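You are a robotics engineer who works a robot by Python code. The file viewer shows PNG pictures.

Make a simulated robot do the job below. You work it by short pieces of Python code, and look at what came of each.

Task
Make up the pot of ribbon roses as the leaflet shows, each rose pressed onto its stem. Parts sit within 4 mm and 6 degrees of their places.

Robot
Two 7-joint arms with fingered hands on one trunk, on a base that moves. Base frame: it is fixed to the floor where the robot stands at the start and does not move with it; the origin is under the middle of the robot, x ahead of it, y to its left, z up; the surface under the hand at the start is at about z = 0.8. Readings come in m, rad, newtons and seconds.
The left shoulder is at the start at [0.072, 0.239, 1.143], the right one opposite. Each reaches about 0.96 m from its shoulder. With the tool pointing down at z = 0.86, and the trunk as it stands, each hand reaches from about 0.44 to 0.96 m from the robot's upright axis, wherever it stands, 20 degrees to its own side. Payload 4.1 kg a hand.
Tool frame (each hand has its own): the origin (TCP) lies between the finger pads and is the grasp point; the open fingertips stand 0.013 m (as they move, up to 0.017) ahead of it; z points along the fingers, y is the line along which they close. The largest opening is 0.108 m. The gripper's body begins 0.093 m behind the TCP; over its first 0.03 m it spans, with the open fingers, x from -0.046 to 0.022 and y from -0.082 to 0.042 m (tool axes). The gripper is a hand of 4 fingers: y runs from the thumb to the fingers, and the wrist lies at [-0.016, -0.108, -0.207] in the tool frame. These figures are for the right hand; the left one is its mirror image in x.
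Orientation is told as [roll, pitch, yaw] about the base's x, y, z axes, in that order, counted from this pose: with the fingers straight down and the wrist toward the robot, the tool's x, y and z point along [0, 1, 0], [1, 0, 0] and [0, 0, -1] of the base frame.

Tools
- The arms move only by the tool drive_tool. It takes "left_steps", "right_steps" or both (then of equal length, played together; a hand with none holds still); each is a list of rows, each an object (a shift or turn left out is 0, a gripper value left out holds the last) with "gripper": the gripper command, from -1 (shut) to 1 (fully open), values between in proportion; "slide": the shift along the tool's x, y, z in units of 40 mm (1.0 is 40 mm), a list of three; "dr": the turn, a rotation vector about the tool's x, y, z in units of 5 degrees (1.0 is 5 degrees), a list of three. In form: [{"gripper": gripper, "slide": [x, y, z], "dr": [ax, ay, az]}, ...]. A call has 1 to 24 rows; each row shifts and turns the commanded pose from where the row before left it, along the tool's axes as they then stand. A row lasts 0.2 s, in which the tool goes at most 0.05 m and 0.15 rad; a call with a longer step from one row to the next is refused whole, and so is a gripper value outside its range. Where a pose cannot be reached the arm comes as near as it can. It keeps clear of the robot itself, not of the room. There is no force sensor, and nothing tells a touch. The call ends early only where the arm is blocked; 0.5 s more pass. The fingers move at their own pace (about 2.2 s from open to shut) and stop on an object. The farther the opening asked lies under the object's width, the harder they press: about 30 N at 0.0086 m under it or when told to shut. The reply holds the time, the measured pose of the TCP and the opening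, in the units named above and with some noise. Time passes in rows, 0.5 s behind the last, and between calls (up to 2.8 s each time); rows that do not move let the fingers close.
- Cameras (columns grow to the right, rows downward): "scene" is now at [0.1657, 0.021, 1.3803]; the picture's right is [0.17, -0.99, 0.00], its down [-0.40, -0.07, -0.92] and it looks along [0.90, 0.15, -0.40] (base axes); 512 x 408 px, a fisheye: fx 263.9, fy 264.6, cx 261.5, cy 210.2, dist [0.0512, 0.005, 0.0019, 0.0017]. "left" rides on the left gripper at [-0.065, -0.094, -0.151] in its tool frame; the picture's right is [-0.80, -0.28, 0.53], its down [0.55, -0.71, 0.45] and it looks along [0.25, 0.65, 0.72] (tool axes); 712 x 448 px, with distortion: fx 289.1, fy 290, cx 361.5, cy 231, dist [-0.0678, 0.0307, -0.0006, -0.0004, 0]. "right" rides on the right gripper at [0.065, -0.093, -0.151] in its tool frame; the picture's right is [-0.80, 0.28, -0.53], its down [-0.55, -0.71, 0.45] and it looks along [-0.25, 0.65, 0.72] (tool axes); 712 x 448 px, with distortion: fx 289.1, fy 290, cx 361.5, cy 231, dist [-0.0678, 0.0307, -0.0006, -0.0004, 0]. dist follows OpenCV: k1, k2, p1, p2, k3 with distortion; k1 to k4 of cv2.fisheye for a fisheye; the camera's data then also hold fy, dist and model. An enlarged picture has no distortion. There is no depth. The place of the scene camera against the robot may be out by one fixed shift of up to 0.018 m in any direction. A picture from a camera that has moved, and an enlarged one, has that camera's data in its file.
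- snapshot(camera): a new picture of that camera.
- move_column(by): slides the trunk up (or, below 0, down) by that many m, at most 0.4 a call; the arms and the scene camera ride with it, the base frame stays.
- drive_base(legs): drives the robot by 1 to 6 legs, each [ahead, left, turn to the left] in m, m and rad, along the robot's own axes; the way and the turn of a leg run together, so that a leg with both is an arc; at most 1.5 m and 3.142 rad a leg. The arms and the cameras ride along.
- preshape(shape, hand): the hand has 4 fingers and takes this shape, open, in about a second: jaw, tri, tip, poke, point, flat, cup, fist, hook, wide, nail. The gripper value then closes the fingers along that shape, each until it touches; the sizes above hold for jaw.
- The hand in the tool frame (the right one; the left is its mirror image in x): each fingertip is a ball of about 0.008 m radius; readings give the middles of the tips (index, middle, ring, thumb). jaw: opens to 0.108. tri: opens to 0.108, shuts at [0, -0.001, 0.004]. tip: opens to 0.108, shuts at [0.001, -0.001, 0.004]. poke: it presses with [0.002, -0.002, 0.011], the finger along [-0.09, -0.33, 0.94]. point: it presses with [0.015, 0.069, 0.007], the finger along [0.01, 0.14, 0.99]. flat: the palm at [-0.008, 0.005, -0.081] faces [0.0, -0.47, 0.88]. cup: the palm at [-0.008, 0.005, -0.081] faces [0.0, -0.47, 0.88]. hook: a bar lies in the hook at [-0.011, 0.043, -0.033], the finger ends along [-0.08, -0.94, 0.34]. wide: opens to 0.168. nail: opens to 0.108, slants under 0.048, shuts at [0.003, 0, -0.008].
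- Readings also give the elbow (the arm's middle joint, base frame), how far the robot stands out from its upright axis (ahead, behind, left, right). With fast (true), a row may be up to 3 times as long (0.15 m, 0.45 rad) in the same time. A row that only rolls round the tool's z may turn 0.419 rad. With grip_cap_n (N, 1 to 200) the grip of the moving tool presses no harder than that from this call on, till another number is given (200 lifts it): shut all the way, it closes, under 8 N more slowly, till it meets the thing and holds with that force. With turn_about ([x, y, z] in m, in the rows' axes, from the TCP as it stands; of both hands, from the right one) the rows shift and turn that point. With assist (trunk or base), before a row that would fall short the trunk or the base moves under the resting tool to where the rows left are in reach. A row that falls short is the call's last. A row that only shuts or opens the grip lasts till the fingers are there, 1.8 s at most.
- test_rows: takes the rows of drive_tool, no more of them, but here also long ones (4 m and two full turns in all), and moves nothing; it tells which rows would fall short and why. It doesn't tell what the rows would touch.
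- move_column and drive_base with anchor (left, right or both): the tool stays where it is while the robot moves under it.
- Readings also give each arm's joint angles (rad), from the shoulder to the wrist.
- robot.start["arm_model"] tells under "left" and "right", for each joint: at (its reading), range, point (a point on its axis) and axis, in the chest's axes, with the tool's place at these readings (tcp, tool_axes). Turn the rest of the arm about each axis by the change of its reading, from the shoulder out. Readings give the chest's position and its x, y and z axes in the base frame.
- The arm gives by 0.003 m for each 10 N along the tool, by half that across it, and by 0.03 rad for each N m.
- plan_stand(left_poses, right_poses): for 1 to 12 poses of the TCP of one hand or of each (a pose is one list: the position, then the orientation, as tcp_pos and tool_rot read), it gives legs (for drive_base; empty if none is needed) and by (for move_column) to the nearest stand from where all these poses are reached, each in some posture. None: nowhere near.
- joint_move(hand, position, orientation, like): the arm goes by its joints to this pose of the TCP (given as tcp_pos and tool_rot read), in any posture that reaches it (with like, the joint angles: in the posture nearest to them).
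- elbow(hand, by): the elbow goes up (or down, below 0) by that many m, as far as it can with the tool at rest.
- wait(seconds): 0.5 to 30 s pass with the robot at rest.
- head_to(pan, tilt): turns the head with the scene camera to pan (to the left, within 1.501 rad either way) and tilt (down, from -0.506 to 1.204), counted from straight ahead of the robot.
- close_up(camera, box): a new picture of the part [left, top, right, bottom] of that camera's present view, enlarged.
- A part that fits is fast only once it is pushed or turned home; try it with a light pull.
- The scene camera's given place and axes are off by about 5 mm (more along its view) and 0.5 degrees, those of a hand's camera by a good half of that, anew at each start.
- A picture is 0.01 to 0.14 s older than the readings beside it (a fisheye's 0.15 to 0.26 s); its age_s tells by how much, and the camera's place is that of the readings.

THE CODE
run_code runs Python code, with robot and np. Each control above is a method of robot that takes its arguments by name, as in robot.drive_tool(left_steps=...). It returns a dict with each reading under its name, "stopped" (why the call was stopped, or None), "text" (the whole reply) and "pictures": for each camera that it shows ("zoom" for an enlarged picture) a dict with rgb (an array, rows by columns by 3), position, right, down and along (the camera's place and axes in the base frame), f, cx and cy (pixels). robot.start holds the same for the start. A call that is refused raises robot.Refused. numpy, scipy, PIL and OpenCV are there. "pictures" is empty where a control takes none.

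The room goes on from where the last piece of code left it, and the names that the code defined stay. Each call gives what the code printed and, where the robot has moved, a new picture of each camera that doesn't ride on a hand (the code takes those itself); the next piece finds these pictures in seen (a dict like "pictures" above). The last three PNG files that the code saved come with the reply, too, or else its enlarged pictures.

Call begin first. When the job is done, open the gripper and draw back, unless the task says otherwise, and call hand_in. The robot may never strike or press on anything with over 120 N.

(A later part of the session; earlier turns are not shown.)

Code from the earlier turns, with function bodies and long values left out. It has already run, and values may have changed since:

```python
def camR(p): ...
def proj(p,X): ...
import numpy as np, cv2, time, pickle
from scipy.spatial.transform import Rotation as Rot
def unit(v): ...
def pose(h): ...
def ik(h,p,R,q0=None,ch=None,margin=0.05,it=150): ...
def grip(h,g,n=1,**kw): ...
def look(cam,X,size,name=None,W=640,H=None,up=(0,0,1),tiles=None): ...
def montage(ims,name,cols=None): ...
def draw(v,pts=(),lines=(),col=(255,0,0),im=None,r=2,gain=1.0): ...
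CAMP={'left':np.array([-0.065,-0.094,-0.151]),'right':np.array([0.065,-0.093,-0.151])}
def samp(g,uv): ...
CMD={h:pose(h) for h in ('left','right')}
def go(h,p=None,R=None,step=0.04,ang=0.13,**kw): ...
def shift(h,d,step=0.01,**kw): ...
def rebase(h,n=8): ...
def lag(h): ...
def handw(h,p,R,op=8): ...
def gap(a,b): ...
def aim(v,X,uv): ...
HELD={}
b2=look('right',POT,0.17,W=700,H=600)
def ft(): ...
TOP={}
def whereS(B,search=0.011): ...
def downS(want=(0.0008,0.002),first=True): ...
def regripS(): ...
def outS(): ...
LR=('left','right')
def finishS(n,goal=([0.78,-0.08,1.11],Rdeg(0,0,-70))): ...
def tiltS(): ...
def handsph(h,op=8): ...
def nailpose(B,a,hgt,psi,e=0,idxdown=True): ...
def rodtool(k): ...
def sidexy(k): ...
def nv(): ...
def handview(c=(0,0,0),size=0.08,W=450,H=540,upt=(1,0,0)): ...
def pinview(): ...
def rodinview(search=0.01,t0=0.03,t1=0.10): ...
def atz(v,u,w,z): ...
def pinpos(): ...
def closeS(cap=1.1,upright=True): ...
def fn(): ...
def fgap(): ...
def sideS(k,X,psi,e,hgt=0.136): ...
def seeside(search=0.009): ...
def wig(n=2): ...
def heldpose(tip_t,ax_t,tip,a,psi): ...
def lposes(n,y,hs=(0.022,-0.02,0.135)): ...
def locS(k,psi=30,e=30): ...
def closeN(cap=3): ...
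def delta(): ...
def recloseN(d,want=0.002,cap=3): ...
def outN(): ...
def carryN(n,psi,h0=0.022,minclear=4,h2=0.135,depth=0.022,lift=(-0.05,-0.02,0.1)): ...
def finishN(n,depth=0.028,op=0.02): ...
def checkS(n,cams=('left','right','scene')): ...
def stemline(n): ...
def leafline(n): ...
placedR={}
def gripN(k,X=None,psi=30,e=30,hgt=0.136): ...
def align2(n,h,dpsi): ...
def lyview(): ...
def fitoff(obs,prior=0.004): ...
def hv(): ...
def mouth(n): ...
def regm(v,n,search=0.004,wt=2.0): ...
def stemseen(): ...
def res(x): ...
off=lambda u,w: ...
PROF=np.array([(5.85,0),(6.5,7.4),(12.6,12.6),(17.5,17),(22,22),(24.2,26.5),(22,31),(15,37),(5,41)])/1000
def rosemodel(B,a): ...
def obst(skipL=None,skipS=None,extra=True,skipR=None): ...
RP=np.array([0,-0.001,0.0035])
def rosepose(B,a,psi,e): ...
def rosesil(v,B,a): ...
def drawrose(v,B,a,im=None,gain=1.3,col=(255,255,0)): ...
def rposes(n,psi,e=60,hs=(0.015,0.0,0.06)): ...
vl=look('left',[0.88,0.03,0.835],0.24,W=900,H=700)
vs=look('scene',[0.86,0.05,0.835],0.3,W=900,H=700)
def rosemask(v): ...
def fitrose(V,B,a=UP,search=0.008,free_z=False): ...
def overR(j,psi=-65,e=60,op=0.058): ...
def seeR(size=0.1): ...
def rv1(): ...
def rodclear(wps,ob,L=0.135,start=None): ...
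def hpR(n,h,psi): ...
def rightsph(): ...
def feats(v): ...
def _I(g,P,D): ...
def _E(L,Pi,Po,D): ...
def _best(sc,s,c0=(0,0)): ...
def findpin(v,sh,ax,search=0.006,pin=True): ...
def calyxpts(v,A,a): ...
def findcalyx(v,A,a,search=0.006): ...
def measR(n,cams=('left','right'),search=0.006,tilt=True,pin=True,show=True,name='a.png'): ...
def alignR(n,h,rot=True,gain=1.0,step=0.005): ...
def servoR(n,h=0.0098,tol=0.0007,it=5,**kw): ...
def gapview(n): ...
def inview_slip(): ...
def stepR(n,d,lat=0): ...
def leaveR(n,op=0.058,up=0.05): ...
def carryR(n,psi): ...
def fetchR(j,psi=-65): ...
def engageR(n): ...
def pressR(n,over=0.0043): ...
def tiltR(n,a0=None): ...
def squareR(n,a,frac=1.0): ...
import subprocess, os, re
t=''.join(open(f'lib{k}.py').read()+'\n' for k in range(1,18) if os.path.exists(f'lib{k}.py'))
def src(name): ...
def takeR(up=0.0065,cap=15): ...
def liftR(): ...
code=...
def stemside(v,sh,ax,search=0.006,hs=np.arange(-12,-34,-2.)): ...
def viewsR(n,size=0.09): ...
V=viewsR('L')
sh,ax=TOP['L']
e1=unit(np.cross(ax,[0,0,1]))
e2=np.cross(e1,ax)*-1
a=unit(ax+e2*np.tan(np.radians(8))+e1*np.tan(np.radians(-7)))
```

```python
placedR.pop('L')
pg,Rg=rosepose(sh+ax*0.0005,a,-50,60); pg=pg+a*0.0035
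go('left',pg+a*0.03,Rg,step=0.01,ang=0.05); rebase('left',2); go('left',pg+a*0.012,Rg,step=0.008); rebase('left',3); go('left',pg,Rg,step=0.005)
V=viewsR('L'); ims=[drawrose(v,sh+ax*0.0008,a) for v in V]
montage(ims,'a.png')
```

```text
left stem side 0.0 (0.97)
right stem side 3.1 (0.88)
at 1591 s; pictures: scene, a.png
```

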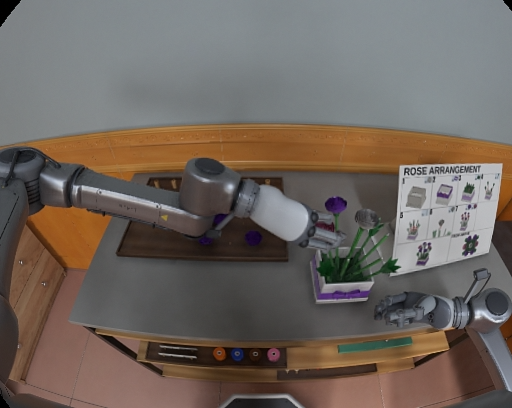

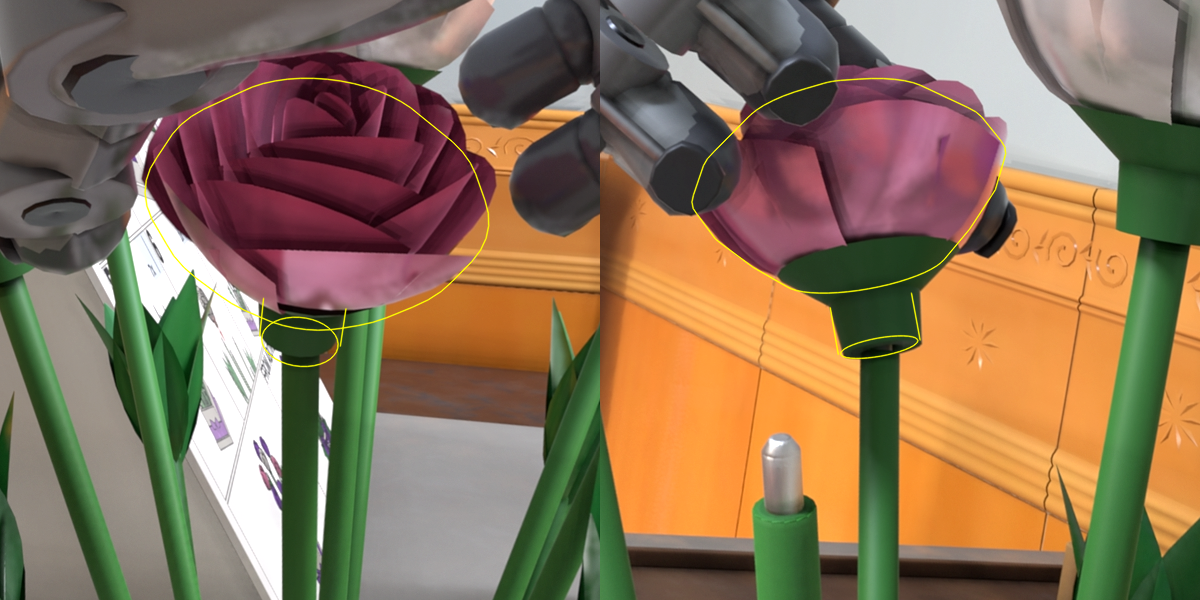

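```python
r=grip('left',-1,n=3,grip_cap_n=3); o1=r['left_opening']; r=grip('left',-1,n=3,grip_cap_n=15); p,R=pose('left'); print(o1,r['left_opening'],ft())
HELD.update(tip=R.T@(sh+ax*0.0005-p),ax=R.T@a)
V=viewsR('L'); ims=[drawrose(v,sh+ax*0.0008,a) for v in V]
montage(ims,'a.png')
```

```text
0.0408 0.0373 [[-10.6, 24.5, 3.9], [9.0, 25.2, 4.7], [2.0, -28.7, 3.0]]
left stem side 0.0 (0.97)
right stem side 3.8 (0.90)
at 1593 s; pictures: scene, a.png
```

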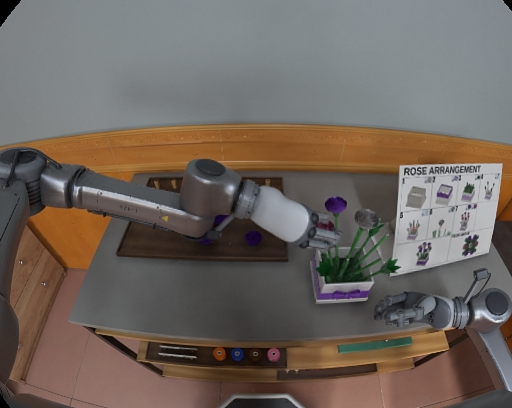

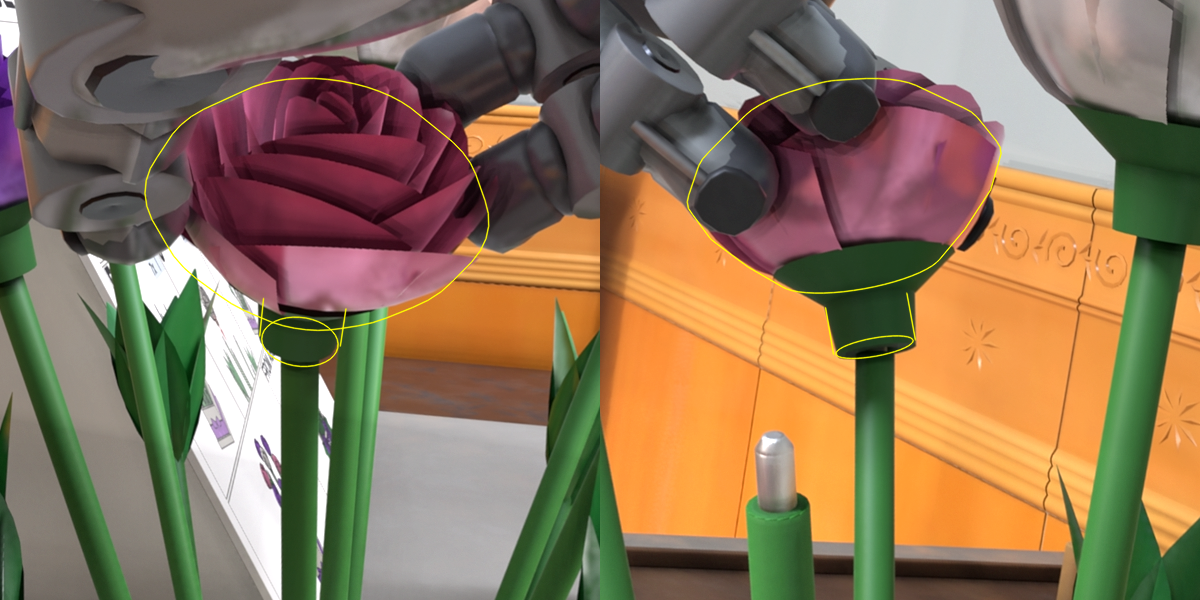

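```python
shift('left',ax*0.0007,step=0.002)
squareR('L',a,1.0)
a2,im=tiltR('L')
V=viewsR('L',0.07); ims=[drawrose(v,sh+ax*0.001,ax) for v in V]
print(ft(),lag('left'))
montage([im]+ims,'a.png')
```

```text
socket at 1.4 side 1.4, tilt 2.3 (seen part -2.5), score 0.65
left stem side 0.3 (0.96)
right stem side 1.8 (0.66)
[[-10.6, 24.5, 3.9], [10.4, 24.7, 4.5], [2.0, -28.7, 3.0]] [ 0.2 -0.1 -0.3]
at 1595 s; pictures: scene, a.png
```

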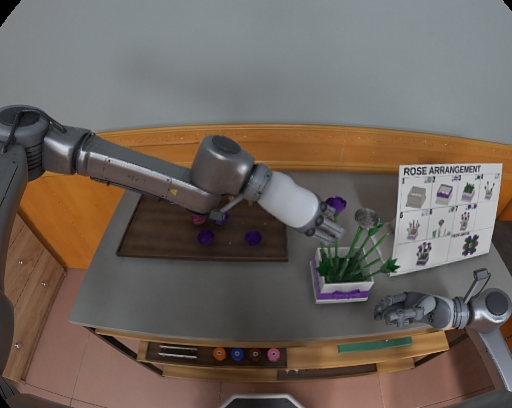

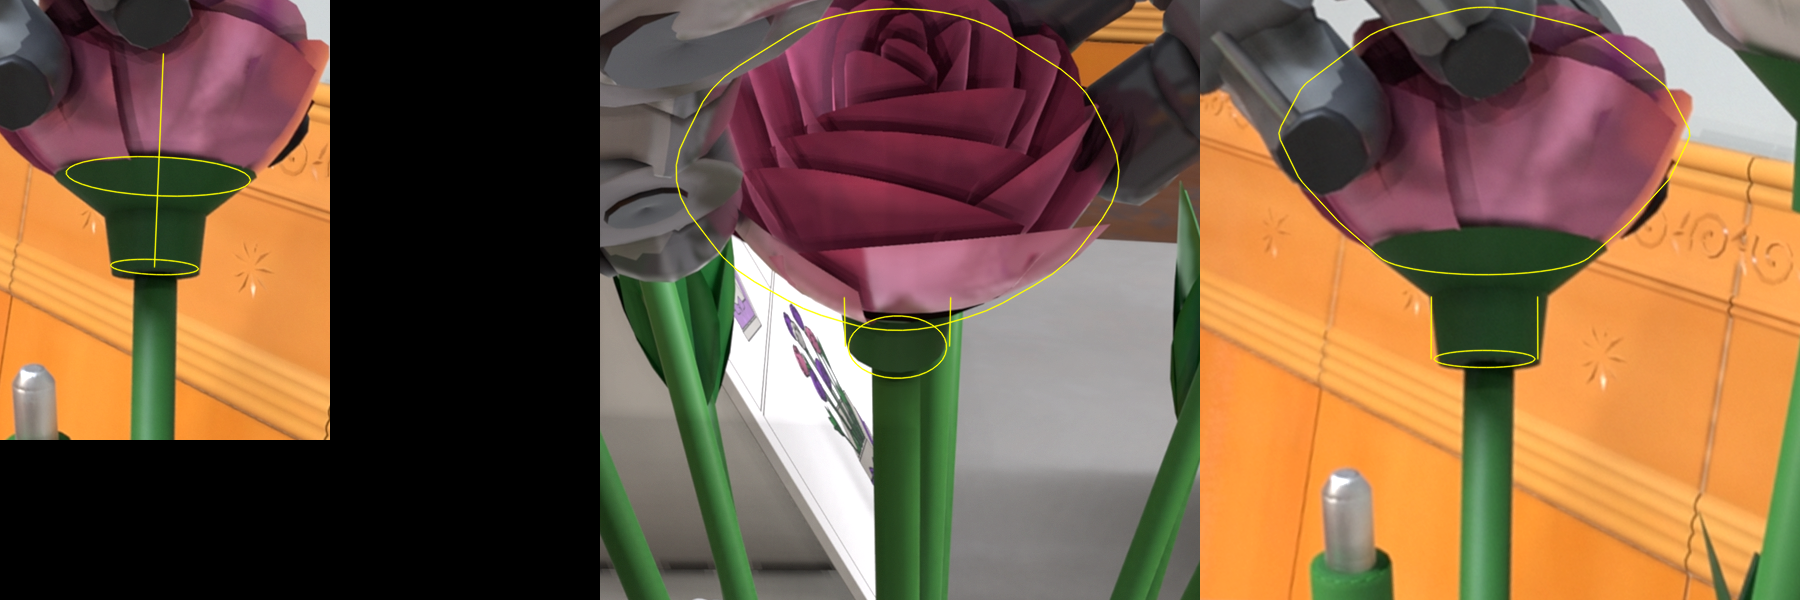

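```python
p,R=pose('left'); HELD['ax']=R.T@ax; HELD['lat']=np.zeros(3)
ims=[stepR('L',0.002),stepR('L',0.002),stepR('L',0.0015)]
print(ft()); montage(ims,'a.png')
```

```text
down 2.0: socket at 1.1, side 2.1, lag 1.8, in hand [-0.4 -1.1] 0.0361
down 2.0: socket at 0.8, side 2.2, lag 2.3, in hand [-0.4 -1.4] 0.0367
down 1.5: socket at 0.9, side 1.9, lag 3.6, in hand [-0.6 -1.5] 0.0369
[[-10.6, 24.5, 3.9], [10.4, 24.7, 4.5], [2.0, -28.7, 3.0]]
at 1597 s; pictures: scene, a.png
```

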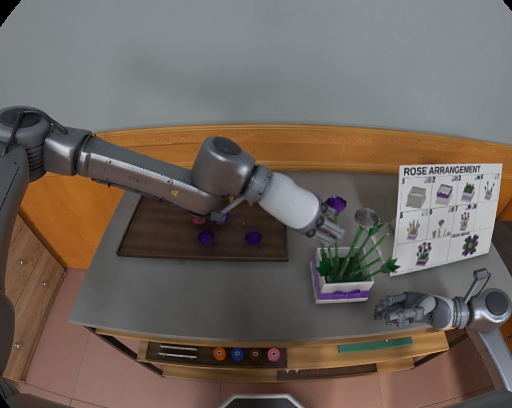

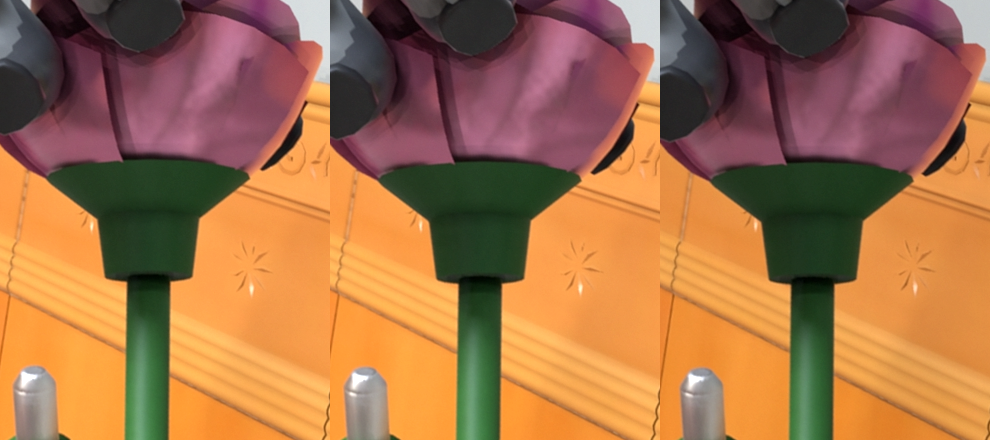

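```python
ims=[stepR('L',-0.005),stepR('L',-0.003)]
montage(ims,'a.png')
```

```text
down -5.0: socket at 1.2, side 1.6, lag 0.2, in hand [-0.8 -0.9] 0.0372
down -3.0: socket at 3.5, side 2.0, lag -0.5, in hand [-0.4 -1. ] 0.0364
at 1599 s; pictures: scene, a.png
```

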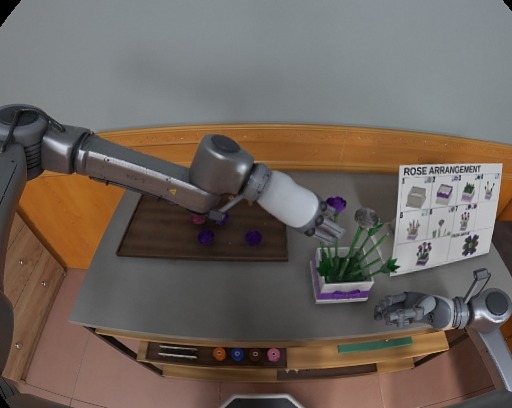

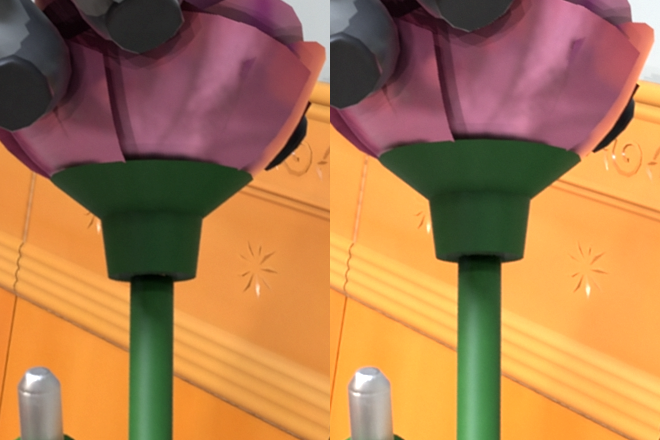

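```python
i0=stepR('L',0.003); ims=leaveR('L'); V=viewsR('L',0.08); montage([i0,ims[0]]+[drawrose(v,sh+ax*0.0008,ax) for v in V],'a.png')
```

```text
down 3.0: socket at 1.4, side 2.3, lag 0.3, in hand [-0.4 -1. ] 0.0364
clear [26, 28]
left stem side 0.5 (0.69)
right stem side 3.0 (0.68)
at 1604 s; pictures: scene
```

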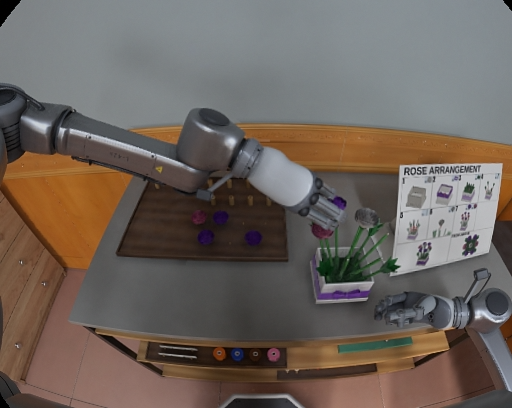

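```python
montage([drawrose(v,sh+ax*0.0008,ax) for v in V]+[ims[0]],'a.png')
o=[]
for n in ['C','BL']:
    s_,a_=TOP[n]
    for cm in LR:
        v=look(cm,s_+a_*0.012,0.08,W=450,H=450,up=a_); 
        try: oo,s,q=stemside(v,s_,a_,hs=np.arange(-8,-22,-2.)); v=aim(v,s_,proj(v,s_+s*oo)[0])
        except Exception as e: print(e)
        o.append(drawrose(v,s_+a_*0.0005,a_))
montage(o,'b.png')
```

```text
at 1604 s; pictures: a.png, b.png
```

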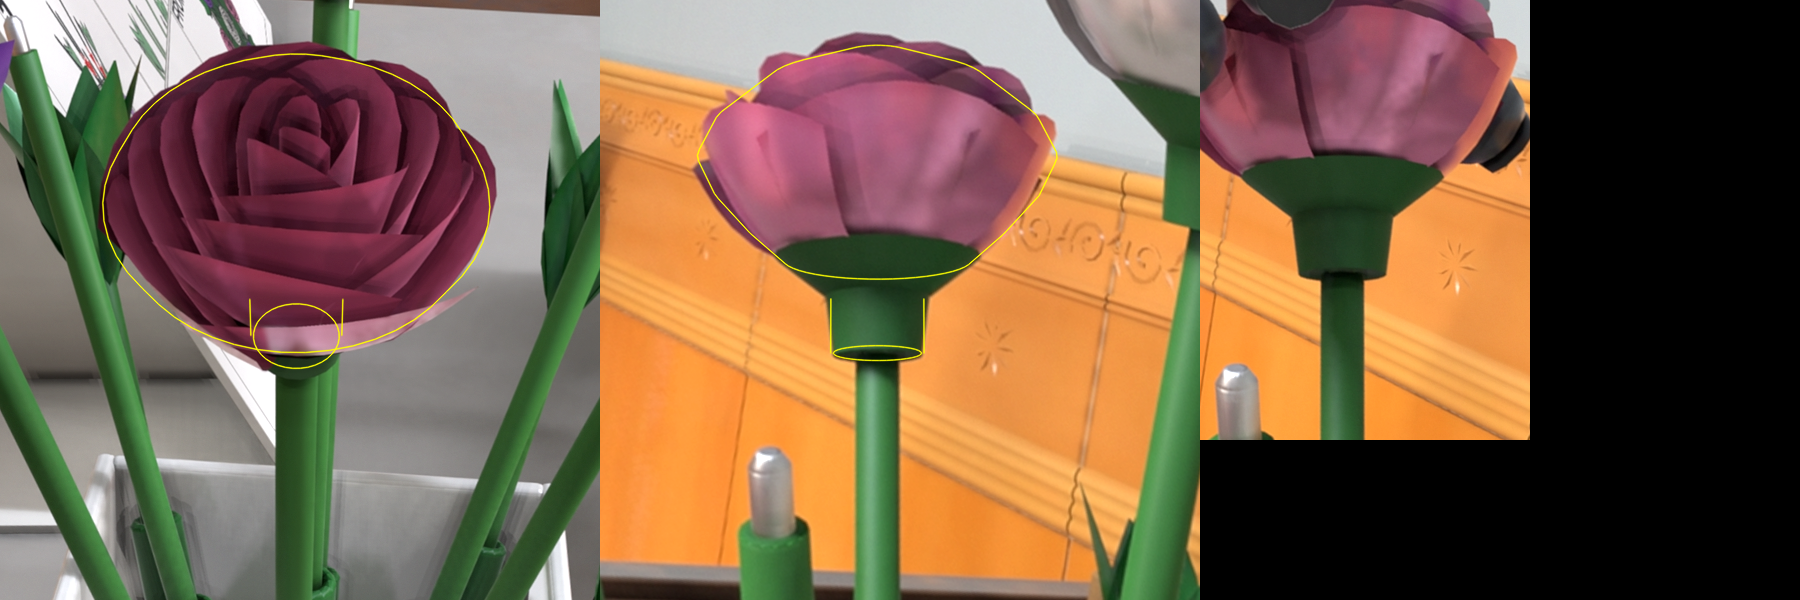

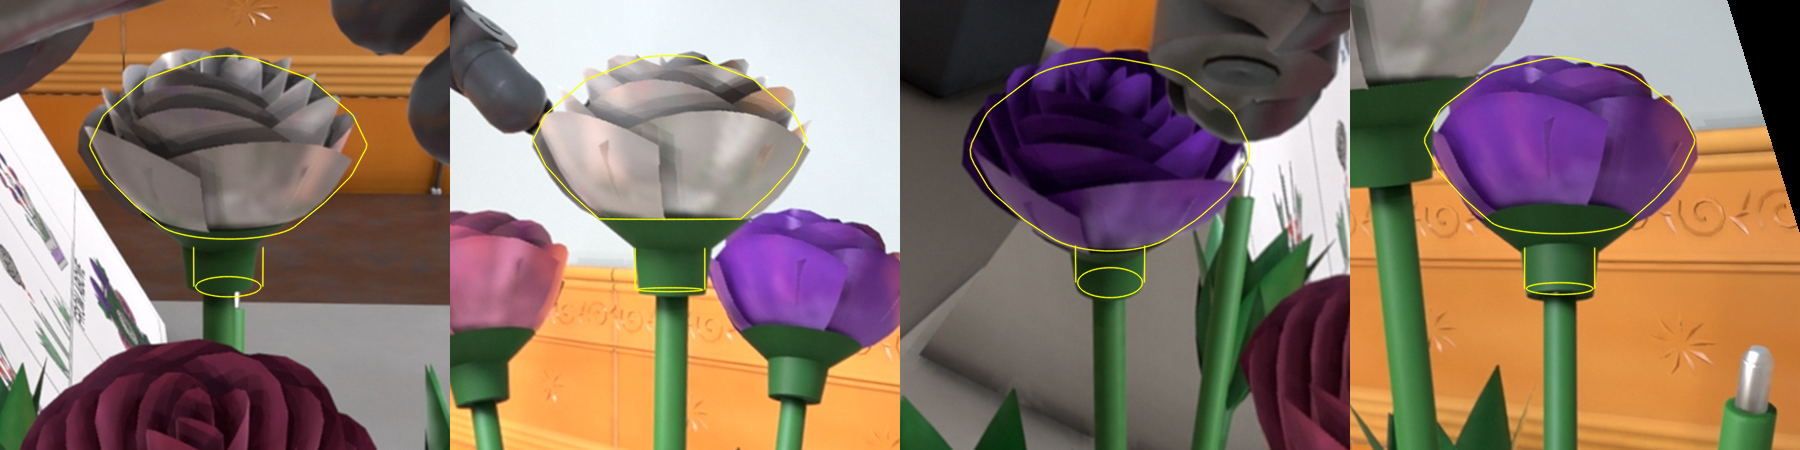

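```python
print(placedR)
def clearR(n,psis,extra=()):
    pl=dict(placedR)
    for m in extra: placedR[m]=-1
    ob=obst(); placedR.clear(); placedR.update(pl); sh,ax=TOP[n]
    keep=np.linalg.norm(np.cross(ob[:,:3]-sh,ax),axis=1)>0.004; ob=ob[keep]
    out=[]
    for psi in psis:
        pg,Rg=rosepose(sh,ax,psi,60); pg=pg+ax*0.0035
        g=[round(gap(handw('left',pg+ax*h,Rg,o),ob)*1e3) for h,o in ((-0.004,38),(0,58),(0.02,58))]
        q,w=ik('left',pg,Rg); out.append('%d:%s%s'%(psi,g,'' if w<1e-3 else 'X'))
    print(n,extra,' '.join(out))
P=range(-70,51,10)
clearR('FL',P); clearR('FL',P,('BR',)); clearR('BR',P); clearR('BR',P,('FL',)); clearR('R',P,('FL','BR')); clearR('FR',P,('FL','BR','R'))
p,R=pose('right'); cam=p+R@CAMP['right']; print(cam)
for n in TOP:
    sh,ax=TOP[n]; los=unit(sh-cam); print(n,'az %.0f'%np.degrees(np.arctan2(los[1],los[0])),'from below %.0f'%np.degrees(np.arcsin(los@ax)),'D %.3f'%np.linalg.norm(sh-cam))
```

```text
{'C': 2, 'BL': 3, 'L': 5}
FL () -70:[14, 9, 23] -60:[15, 9, 22] -50:[17, 11, 23] -40:[20, 13, 25] -30:[23, 17, 28] -20:[26, 22, 32] -10:[26, 28, 37] 0:[26, 31, 36] 10:[25, 25, 30] 20:[25, 20, 26] 30:[20, 15, 22] 40:[16, 11, 19] 50:[13, 7, 19]
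FL ('BR',) -70:[14, 9, 23] -60:[15, 9, 22] -50:[17, 11, 23] -40:[20, 13, 25] -30:[23, 17, 28] -20:[26, 22, 32] -10:[26, 28, 37] 0:[26, 31, 36] 10:[25, 25, 30] 20:[25, 20, 26] 30:[20, 15, 22] 40:[16, 11, 19] 50:[13, 7, 19]
BR () -70:[10, 12, 23] -60:[16, 19, 29] -50:[22, 25, 37] -40:[21, 20, 32] -30:[18, 16, 29] -20:[16, 13, 26] -10:[16, 11, 24] 0:[18, 11, 24] 10:[18, 13, 25] 20:[14, 13, 25] 30:[11, 9, 22] 40:[11, 6, 18] 50:[12, 5, 17]
BR ('FL',) -70:[10, 12, 23] -60:[16, 19, 29] -50:[22, 25, 37] -40:[21, 20, 32] -30:[18, 16, 29] -20:[16, 13, 26] -10:[16, 11, 24] 0:[18, 11, 24] 10:[18, 13, 25] 20:[14, 13, 25] 30:[11, 9, 22] 40:[11, 6, 18] 50:[12, 5, 17]
R ('FL', 'BR') -70:[11, 6, 20] -60:[13, 6, 19] -50:[15, 8, 21] -40:[15, 11, 23] -30:[12, 10, 23] -20:[11, 7, 19] -10:[11, 5, 17] 0:[14, 7, 17] 10:[17, 11, 18] 20:[22, 15, 21] 30:[27, 21, 25] 40:[31, 26, 29] 50:[28, 30, 35]
FR ('FL', 'BR', 'R') -70:[13, 7, 19] -60:[15, 9, 18] -50:[19, 12, 19] -40:[23, 17, 22] -30:[20, 19, 26] -20:[18, 15, 28] -10:[17, 13, 25] 0:[19, 12, 25] 10:[21, 14, 25] 20:[20, 16, 28] 30:[18, 13, 26] 40:[15, 10, 24] 50:[14, 9, 20]
[ 0.5647 -0.4422  1.0306]
L az 63 from below 9 D 0.306
FL az 72 from below -4 D 0.253
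BR az 40 from below -4 D 0.259
C az 56 from below -4 D 0.244
BL az 50 from below 10 D 0.309
R az 44 from below -25 D 0.196
FR az 65 from below -28 D 0.188
at 1604 s; pictures: none, as the robot has not moved
```

```python
print(src('feats')); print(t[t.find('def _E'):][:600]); print(src('samp')); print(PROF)
code='''
from scipy.optimize import minimize
CAL=dict(r0=0.00595,r1=0.0068,h1=0.0083,r2=0.0139,h2=0.0138)
def greenf(v):
    L=np.log(cv2.GaussianBlur(v['rgb'].astype(np.float32),(0,0),1.0)+6); return np.clip((L[...,1]-L[...,0])/0.35,-0.3,1)
def calyxedge(v,A,a,c=CAL,rim=True):
    """outline points and outward normals of the green calyx"""
    los=unit(A-v['position']); s=unit(np.cross(a,los)); w=np.cross(s,a); Q=[]; out=[]
    def ring(r,h,ph): return np.array([A+a*h+r*(s*np.cos(x)+w*np.sin(x)) for x in ph])
    def tang(ra,ha,rb,hb):
        o=v['position']-A; hc=o@a; D=np.linalg.norm(o-hc*a); k=(rb-ra)/(hb-ha); x=np.clip((ra+k*(hc-ha))/D,-0.95,0.95); return -np.arcsin(x)
    C=proj(v,A+a*0.007)[0]
    def add(P,ref=None):
        U=proj(v,P); T=np.gradient(U,axis=0); N=np.c_[T[:,1],-T[:,0]]; N/=np.linalg.norm(N,axis=1)[:,None]; N*=np.sign(((U-(C if ref is None else ref))*N).sum(1).sum()); out.append((U,N))
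    for (ra,ha,rb,hb,f0,f1,m) in ((c['r0'],0,c['r1'],c['h1'],0.12,0.85,9),(c['r1'],c['h1'],c['r2'],c['h2'],0.2,0.85,9)):
        ph=tang(ra,ha,rb,hb)
        for p_ in (ph,np.pi-ph): add(np.array([ring(ra+(rb-ra)*f,ha+(hb-ha)*f,[p_])[0] for f in np.linspace(f0,f1,m)]),proj(v,A+a*(hb+0.002 if ha else hb/2))[0])
    sg=1 if los@a>0 else -1
    for lo,hi in ((0.35,0.95),(np.pi-0.95,np.pi-0.35)): add(ring(c['r0'],0,sg*np.linspace(lo,hi,5)),proj(v,A+a*0.03)[0])
    if rim: add(ring(c['r2'],c['h2'],-np.linspace(0.3,np.pi-0.3,18)),proj(v,A-a*0.03)[0])
    return np.concatenate([o[0] for o in out]),np.concatenate([o[1] for o in out])
def fitcalyx(v,A,a,c=CAL,rim=True,free=(1,1),prior=0.0):
    G=greenf(v); k=v['f']/np.linalg.norm(A-v['position']); los=unit(A-v['position']); s=unit(np.cross(a,los)); w=np.cross(s,a); u=np.cross(los,s)
    def un(x): 
        a2=unit(a+s*np.radians(x[2]*4)*free[0]+w*np.radians(x[3]*4)*free[1]); return A+a*0.007-a2*0.007+(s*x[0]+u*x[1])*1e-3,a2
    def f(x,es):
        Q,N=calyxedge(v,*un(x),c,rim); return -np.mean([(samp(G,Q-N*e*k)-samp(G,Q+N*e*k)).mean() for e in es])+prior*x[3]**2
    x=np.zeros(4)
    for es in ((0.0004,0.0008,0.0013),(0.00015,0.0003,0.0005)):
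        r=minimize(f,x,args=(es,),method='Nelder-Mead',options=dict(initial_simplex=np.r_[[x],x+np.eye(4)*(0.8 if es[0]>0.0003 else 0.3)],xatol=0.02,fatol=1e-4)); x=r.x
    A2,a2=un(x); return A2,a2,-r.fun,x[2]*4,x[3]*4
def drawcalyx(v,A,a,c=CAL,rim=True,gain=1.5):
    im=draw(v,[],[[A,A+a*0.038]],col=(255,255,0),gain=gain)
    for q in calyxedge(v,A,a,c,rim)[0]: cv2.circle(im,tuple(np.round(q*16).astype(int)),14,(255,255,0),-1,cv2.LINE_AA,4)
    return im
'''
open('lib18.py','a').write(code); exec(code)
o=[]; VV={}
for n in ['L','BL','C']:
    s_,a_=TOP[n]; v=look('right',s_+a_*0.008,0.04,W=600,H=600,up=a_); oo,s,q=stemside(v,s_,a_,hs=np.arange(-4,-11,-1.)); v=aim(v,s_,proj(v,s_+s*oo)[0]); VV[n]=v
    A2,a2,q,t1,t2=fitcalyx(v,s_,a_); print(n,q,t1,t2); o.append(drawcalyx(v,A2,a2))
montage(o,'a.png')
```

```text
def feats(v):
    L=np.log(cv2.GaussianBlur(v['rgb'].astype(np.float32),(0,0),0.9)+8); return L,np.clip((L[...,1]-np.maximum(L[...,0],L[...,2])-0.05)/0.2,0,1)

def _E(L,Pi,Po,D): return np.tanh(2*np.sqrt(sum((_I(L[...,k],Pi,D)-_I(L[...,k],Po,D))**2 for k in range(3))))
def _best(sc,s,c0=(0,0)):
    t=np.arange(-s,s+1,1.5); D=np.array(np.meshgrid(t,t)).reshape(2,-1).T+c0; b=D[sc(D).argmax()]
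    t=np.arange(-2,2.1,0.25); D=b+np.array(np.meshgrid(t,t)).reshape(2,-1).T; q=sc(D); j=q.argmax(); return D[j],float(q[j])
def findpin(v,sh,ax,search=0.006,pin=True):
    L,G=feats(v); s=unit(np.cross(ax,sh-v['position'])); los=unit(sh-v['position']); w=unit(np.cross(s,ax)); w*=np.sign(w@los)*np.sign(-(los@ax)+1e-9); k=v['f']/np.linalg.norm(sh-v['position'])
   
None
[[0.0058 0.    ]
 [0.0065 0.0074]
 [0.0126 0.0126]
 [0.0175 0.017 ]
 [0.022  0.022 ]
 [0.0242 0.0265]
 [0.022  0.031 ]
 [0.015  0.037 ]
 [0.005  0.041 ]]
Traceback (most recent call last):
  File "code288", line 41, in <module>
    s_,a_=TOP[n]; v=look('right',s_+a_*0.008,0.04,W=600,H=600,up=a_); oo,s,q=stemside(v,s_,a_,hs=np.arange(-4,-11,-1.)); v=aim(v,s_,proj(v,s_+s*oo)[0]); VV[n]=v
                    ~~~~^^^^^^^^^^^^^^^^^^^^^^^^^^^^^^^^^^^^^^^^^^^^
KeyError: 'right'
at 1604 s; pictures: none, as the robot has not moved
```

```python
for m in re.finditer(r'.*\bCAL\b.*',t): print(m.group(0)[:400])
print('---'); 
import gc
c=[o for o in gc.get_objects() if isinstance(o,dict) and set(o.keys())>= {'left','right'} and len(o)<=4]
print(len(c))
for o in c[:30]: print(str(o)[:300].replace('\n',' '))
```

```text
CAL={'left':np.zeros(6),'right':np.zeros(6),'scene':np.zeros(6)}
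    c=CAL[p['cam']] if cal is None else cal
    c=CAL[cam]; Rc=Rn@rv(c[3:6]); Pc=Pn+Rn@c[:3]
---
8
{'left': (array([ 0.7001, -0.1452,  1.0698]), array([[ 0.5428, -0.7815,  0.3075],        [-0.4785, -0.5887, -0.6515],        [ 0.6902,  0.2065, -0.6935]])), 'right': (array([ 0.5479, -0.2754,  0.9435]), array([[ 0.7164,  0.6645, -0.2125],        [ 0.0464,  0.2585,  0.9649],        [ 0.6961, -0.7011,
{'left': (array([ 0.7001, -0.1452,  1.0698]), array([[ 0.5428, -0.7815,  0.3075],        [-0.4785, -0.5887, -0.6515],        [ 0.6902,  0.2065, -0.6935]])), 'right': (array([ 0.5479, -0.2754,  0.9435]), array([[ 0.7164,  0.6645, -0.2125],        [ 0.0464,  0.2585,  0.9649],        [ 0.6961, -0.7011,
{'left': (array([ 0.7001, -0.1452,  1.0698]), array([[ 0.5428, -0.7815,  0.3075],        [-0.4785, -0.5887, -0.6515],        [ 0.6902,  0.2065, -0.6935]])), 'right': (array([ 0.5479, -0.2754,  0.9435]), array([[ 0.7164,  0.6645, -0.2125],        [ 0.0464,  0.2585,  0.9649],        [ 0.6961, -0.7011,
{'left': (array([ 0.7013, -0.1445,  1.0684]), array([[ 0.5445, -0.7788,  0.3115],        [-0.4752, -0.5924, -0.6506],        [ 0.6911,  0.2063, -0.6927]])), 'right': (array([ 0.5481, -0.2745,  0.9432]), array([[ 0.7166,  0.6652, -0.2095],        [ 0.0479,  0.2527,  0.9664],        [ 0.6958, -0.7026,
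{'left': <class 'ast.expr'>, 'op': <class 'ast.operator'>, 'right': <class 'ast.expr'>}
{'left': {'at': [0.08849, 1.55404, 0.35709, 2.2883, 1.41145, -1.43536, 0.74386], 'range': [[-1.15192, 2.96706], [-0.40143, 2.56563], [-2.56563, 2.56563], [0.03491, 2.51327], [-2.86234, 2.86234], [-2.00713, 2.00713], [-3.00197, 3.00197]], 'point': [[0.0658, 0.1641, 0.0008], [0.0678, 0.2376, 0.001], [
{'scene': {'position': array([0.1657, 0.021 , 1.3803]), 'right': array([ 0.1694, -0.9856,  0.0007]), 'down': array([-0.3959, -0.0687, -0.9157]), 'along': array([ 0.9025,  0.1548, -0.4018]), 'f': 263.9, 'cx': 261.5, 'cy': 210.2, 'fy': 264.6, 'dist': array([0.0512, 0.005 , 0.0019, 0.0017]), 'model': '
{'left': [array([-0.0012, -0.0024,  0.0029,  0.0018,  0.0015, -0.0115]), array([-0.0024, -0.0018,  0.0045,  0.0018,  0.0015, -0.0115]), array([-0.0018, -0.0023,  0.0047,  0.0018,  0.0015, -0.0115]), array([-0.0026, -0.0023,  0.0046,  0.0018,  0.0015, -0.0115]), array([-0.0026, -0.002 ,  0.0046,  0.0
at 1604 s; pictures: none, as the robot has not moved
```

```python
from collections import Counter
cnt=Counter(); val={}
for o_ in gc.get_objects():
    if isinstance(o_,dict) and 'nomR' in o_ and 'Rv' in o_ and 'position' in o_ and 'cam' in o_:
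        Rn=o_['nomR']; c=np.r_[Rn.T@(o_['position']-o_['nomP']),Rot.from_matrix(Rn.T@camR(o_)@o_['Rv'].T).as_rotvec()]
        key=(o_['cam'],tuple(c.round(4))); cnt[key]+=1; val[key]=c
def scan(x,nm,dep=0):
    if isinstance(x,dict) and 'nomR' in x and 'Rv' in x and 'position' in x:
        Rn=x['nomR']; c=np.r_[Rn.T@(x['position']-x['nomP']),Rot.from_matrix(Rn.T@camR(x)@x['Rv'].T).as_rotvec()]; print(nm,x['cam'],c.round(5)); 
    elif dep<2 and isinstance(x,(list,tuple)) and len(x)<20:
        for i,y in enumerate(x): scan(y,nm+'[%d]'%i,dep+1)
for k,x in list(globals().items()): scan(x,k)
for k,c in cnt.most_common(25): print(k,c)
```

```text
calR[0] right [ 0.  0.  0.  0. -0.  0.]
calR[1] right [ 0.  0.  0. -0.  0. -0.]
calR[2] right [0. 0. 0. 0. 0. 0.]
calR[3] right [ 0.  0.  0. -0.  0.  0.]
calR[4] right [ 0.  0.  0. -0.  0.  0.]
calR[5] right [ 0.  0.  0. -0. -0. -0.]
calR[6] right [ 0.  0.  0. -0.  0.  0.]
calR[7] right [ 0.  0.  0. -0.  0.  0.]
v right [0.0006 0.0019 0.     0.0065 0.0003 0.0098]
vs scene [-0.0041  0.0064  0.001   0.0102  0.0098  0.0039]
calL[0] left [ 0.  0.  0. -0.  0. -0.]
calL[1] left [ 0.  0.  0.  0. -0. -0.]
calL[2] left [0. 0. 0. 0. 0. 0.]
calL[3] left [ 0.  0.  0.  0.  0. -0.]
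calL[4] left [ 0.  0.  0.  0. -0. -0.]
calL[5] left [ 0.  0.  0. -0. -0. -0.]
calL[6] left [ 0.  0.  0. -0.  0. -0.]
calL[7] left [ 0.  0.  0. -0.  0.  0.]
VLc[0] left [-0.0039 -0.002   0.0014 -0.0005 -0.0032 -0.0028]
VLc[1] left [-0.0031 -0.0023  0.0008  0.0005 -0.0023 -0.0031]
VLc[2] left [-0.003  -0.0016  0.0004 -0.0017 -0.0014 -0.0022]
VLc[3] left [-0.0023 -0.002   0.001   0.0006 -0.0007 -0.002 ]
VLc[4] left [-0.0032 -0.0016  0.0009 -0.0002 -0.0011 -0.0026]
VLc[5] left [-0.0029 -0.002   0.0006  0.0004 -0.0008 -0.0029]
VLc[6] left [-0.003  -0.002   0.0008  0.0003 -0.0012 -0.0023]
VLc[7] left [-0.0026 -0.0019  0.0012 -0.0024 -0.0007 -0.0039]
c1 left [-0.003  -0.0019  0.0009 -0.0003 -0.0014 -0.0027]
t1 left [-0.003  -0.0019  0.0009 -0.0003 -0.0014 -0.0027]
t2 left [-0.003  -0.0019  0.0009 -0.0003 -0.0014 -0.0027]
p3 scene [ 0.  0.  0.  0.  0. -0.]
V[0] left [-0.003  -0.0019  0.0009  0.0016 -0.0015 -0.0033]
V[1] right [ 0.0006  0.0019  0.      0.0075 -0.0024  0.0091]
b2 right [ 0.0006  0.0019  0.     -0.0011  0.0004  0.0056]
c2_ scene [ 0.  0.  0.  0. -0. -0.]
V2[0] left [-0.0024 -0.0024  0.0023  0.     -0.0021 -0.0021]
V2[1] right [ 0.0007  0.0002  0.001  -0.0019  0.0019  0.0029]
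V2[2] scene [-0.0006  0.0022  0.0002  0.0037  0.0037  0.0024]
v1 scene [-0.0041  0.0064  0.001   0.0102  0.0098  0.0039]
v2 left [-0.003  -0.0019  0.0009 -0.0003 -0.0014 -0.0027]
bb scene [-0.0006  0.0022  0.0002  0.0037  0.0037  0.0024]
s1 left [-0.003  -0.0019  0.0009 -0.0003 -0.0014 -0.0027]
a0 left [-0.003  -0.0019  0.0009 -0.0003 -0.0014 -0.0027]
v0 right [ 0.0006  0.0019  0.     -0.0011  0.0004  0.0056]
v3 scene [-0.0041  0.0064  0.001   0.0102  0.0098  0.0039]
d1 left [-0.003  -0.0019  0.0009 -0.0003 -0.0014 -0.0027]
d2 left [-0.003  -0.0019  0.0009 -0.0003 -0.0014 -0.0027]
va left [-0.003  -0.0019  0.0009 -0.0003 -0.0014 -0.0027]
vb left [-0.003  -0.0019  0.0009 -0.0003 -0.0014 -0.0027]
vc scene [-0.0041  0.0064  0.001   0.0102  0.0098  0.0039]
o2[3] left [-0.003  -0.0019  0.0009 -0.0003 -0.0014 -0.0027]
vb2 left [-0.003  -0.0019  0.0009 -0.0003 -0.0014 -0.0027]
vc2 scene [-0.0041  0.0064  0.001   0.0102  0.0098  0.0039]
V0[0] left [-0.003  -0.0019  0.0009 -0.0003 -0.0014 -0.0027]
V0[1] scene [-0.0041  0.0064  0.001   0.0102  0.0098  0.0039]
V1[0] left [-0.003  -0.0019  0.0009 -0.0003 -0.0014 -0.0027]
V1[1] scene [-0.0041  0.0064  0.001   0.0102  0.0098  0.0039]
vl left [-0.003  -0.0019  0.0009 -0.0003 -0.0014 -0.0027]
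('left', (np.float64(-0.003), np.float64(-0.0019), np.float64(0.0009), np.float64(-0.0003), np.float64(-0.0014), np.float64(-0.0027))) 15
('right', (np.float64(0.0), np.float64(0.0), np.float64(0.0), np.float64(0.0), np.float64(-0.0), np.float64(0.0))) 8
('left', (np.float64(0.0), np.float64(0.0), np.float64(0.0), np.float64(-0.0), np.float64(0.0), np.float64(-0.0))) 8
('scene', (np.float64(-0.0041), np.float64(0.0064), np.float64(0.001), np.float64(0.0102), np.float64(0.0099), np.float64(0.0039))) 8
('right', (np.float64(0.0006), np.float64(0.0019), np.float64(0.0), np.float64(-0.0011), np.float64(0.0004), np.float64(0.0056))) 3
('scene', (np.float64(0.0), np.float64(0.0), np.float64(0.0), np.float64(0.0), np.float64(0.0), np.float64(-0.0))) 2
('scene', (np.float64(-0.0006), np.float64(0.0022), np.float64(0.0002), np.float64(0.0037), np.float64(0.0037), np.float64(0.0024))) 2
('left', (np.float64(-0.003), np.float64(-0.0019), np.float64(0.0009), np.float64(0.0016), np.float64(-0.0015), np.float64(-0.0033))) 1
('right', (np.float64(0.0006), np.float64(0.0019), np.float64(0.0), np.float64(0.0075), np.float64(-0.0024), np.float64(0.0091))) 1
('right', (np.float64(0.0006), np.float64(0.0019), np.float64(0.0), np.float64(0.0065), np.float64(0.0003), np.float64(0.0098))) 1
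('left', (np.float64(-0.0039), np.float64(-0.002), np.float64(0.0014), np.float64(-0.0005), np.float64(-0.0032), np.float64(-0.0028))) 1
('left', (np.float64(-0.0031), np.float64(-0.0023), np.float64(0.0008), np.float64(0.0005), np.float64(-0.0023), np.float64(-0.0031))) 1
('left', (np.float64(-0.003), np.float64(-0.0016), np.float64(0.0004), np.float64(-0.0017), np.float64(-0.0014), np.float64(-0.0022))) 1
('left', (np.float64(-0.0023), np.float64(-0.002), np.float64(0.001), np.float64(0.0007), np.float64(-0.0007), np.float64(-0.002))) 1
('left', (np.float64(-0.0032), np.float64(-0.0016), np.float64(0.0009), np.float64(-0.0002), np.float64(-0.0011), np.float64(-0.0026))) 1
('left', (np.float64(-0.0029), np.float64(-0.002), np.float64(0.0006), np.float64(0.0004), np.float64(-0.0008), np.float64(-0.0029))) 1
('left', (np.float64(-0.003), np.float64(-0.002), np.float64(0.0008), np.float64(0.0003), np.float64(-0.0012), np.float64(-0.0023))) 1
('left', (np.float64(-0.0026), np.float64(-0.0019), np.float64(0.0012), np.float64(-0.0024), np.float64(-0.0007), np.float64(-0.0039))) 1
('left', (np.float64(-0.0024), np.float64(-0.0024), np.float64(0.0023), np.float64(0.0), np.float64(-0.0021), np.float64(-0.0021))) 1
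('right', (np.float64(0.0007), np.float64(0.0002), np.float64(0.001), np.float64(-0.002), np.float64(0.0019), np.float64(0.0029))) 1
at 1604 s; pictures: none, as the robot has not moved
```

```python
def _cal(x): Rn=x['nomR']; return np.r_[Rn.T@(x['position']-x['nomP']),Rot.from_matrix(Rn.T@camR(x)@x['Rv'].T).as_rotvec()]
CAL={'left':_cal(vl),'right':_cal(b2),'scene':_cal(vs)}; print(CAL)
code=code.replace('CAL','CLX'); exec(code)
s18=open('lib18.py').read().replace('CAL','CLX'); open('lib18.py','w').write(s18+'\nCAL='+repr({k:list(map(float,x)) for k,x in CAL.items()})+'\nCAL={k:np.array(x) for k,x in CAL.items()}\n')
import types,dis,builtins
def gl(co):
    s={i.argval for i in dis.get_instructions(co) if i.opname=='LOAD_GLOBAL'}
    for c in co.co_consts:
        if isinstance(c,types.CodeType): s|=gl(c)
    return s
used=set()
for k,f in list(globals().items()):
    if isinstance(f,types.FunctionType) and f.__globals__ is globals(): used|=gl(f.__code__)
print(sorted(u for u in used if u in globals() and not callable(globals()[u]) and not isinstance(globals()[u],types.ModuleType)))
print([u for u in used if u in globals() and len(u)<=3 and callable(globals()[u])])
o=[]; VV={}
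for n in ['L','BL','C']:
    s_,a_=TOP[n]; v=look('right',s_+a_*0.008,0.04,W=600,H=600,up=a_); oo,s,q=stemside(v,s_,a_,hs=np.arange(-4,-11,-1.)); v=aim(v,s_,proj(v,s_+s*oo)[0]); VV[n]=v
    A2,a2,q,t1_,t2_=fitcalyx(v,s_,a_); print(n,q,t1_,t2_); o.append(drawcalyx(v,A2,a2))
montage(o,'a.png')
```

```text
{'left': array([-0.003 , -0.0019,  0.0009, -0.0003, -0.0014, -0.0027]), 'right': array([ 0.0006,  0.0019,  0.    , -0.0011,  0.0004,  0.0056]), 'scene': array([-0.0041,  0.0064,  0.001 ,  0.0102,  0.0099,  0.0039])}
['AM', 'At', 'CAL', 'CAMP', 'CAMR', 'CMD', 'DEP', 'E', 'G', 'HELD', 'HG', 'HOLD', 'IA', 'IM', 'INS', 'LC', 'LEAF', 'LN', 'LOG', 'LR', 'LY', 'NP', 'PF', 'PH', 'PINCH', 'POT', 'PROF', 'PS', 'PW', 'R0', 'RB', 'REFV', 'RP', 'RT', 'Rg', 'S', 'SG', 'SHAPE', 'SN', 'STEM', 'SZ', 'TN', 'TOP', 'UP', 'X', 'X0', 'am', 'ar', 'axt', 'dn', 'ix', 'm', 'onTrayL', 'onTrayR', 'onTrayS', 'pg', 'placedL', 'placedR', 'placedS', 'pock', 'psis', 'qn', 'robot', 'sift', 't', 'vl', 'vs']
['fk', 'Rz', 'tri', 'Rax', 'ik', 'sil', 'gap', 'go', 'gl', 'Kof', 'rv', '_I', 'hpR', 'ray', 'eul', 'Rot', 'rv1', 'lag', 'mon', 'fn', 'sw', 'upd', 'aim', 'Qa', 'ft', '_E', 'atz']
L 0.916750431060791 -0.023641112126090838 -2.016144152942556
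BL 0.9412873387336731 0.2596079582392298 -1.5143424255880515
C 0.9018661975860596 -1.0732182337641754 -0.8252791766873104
at 1604 s; pictures: a.png
```

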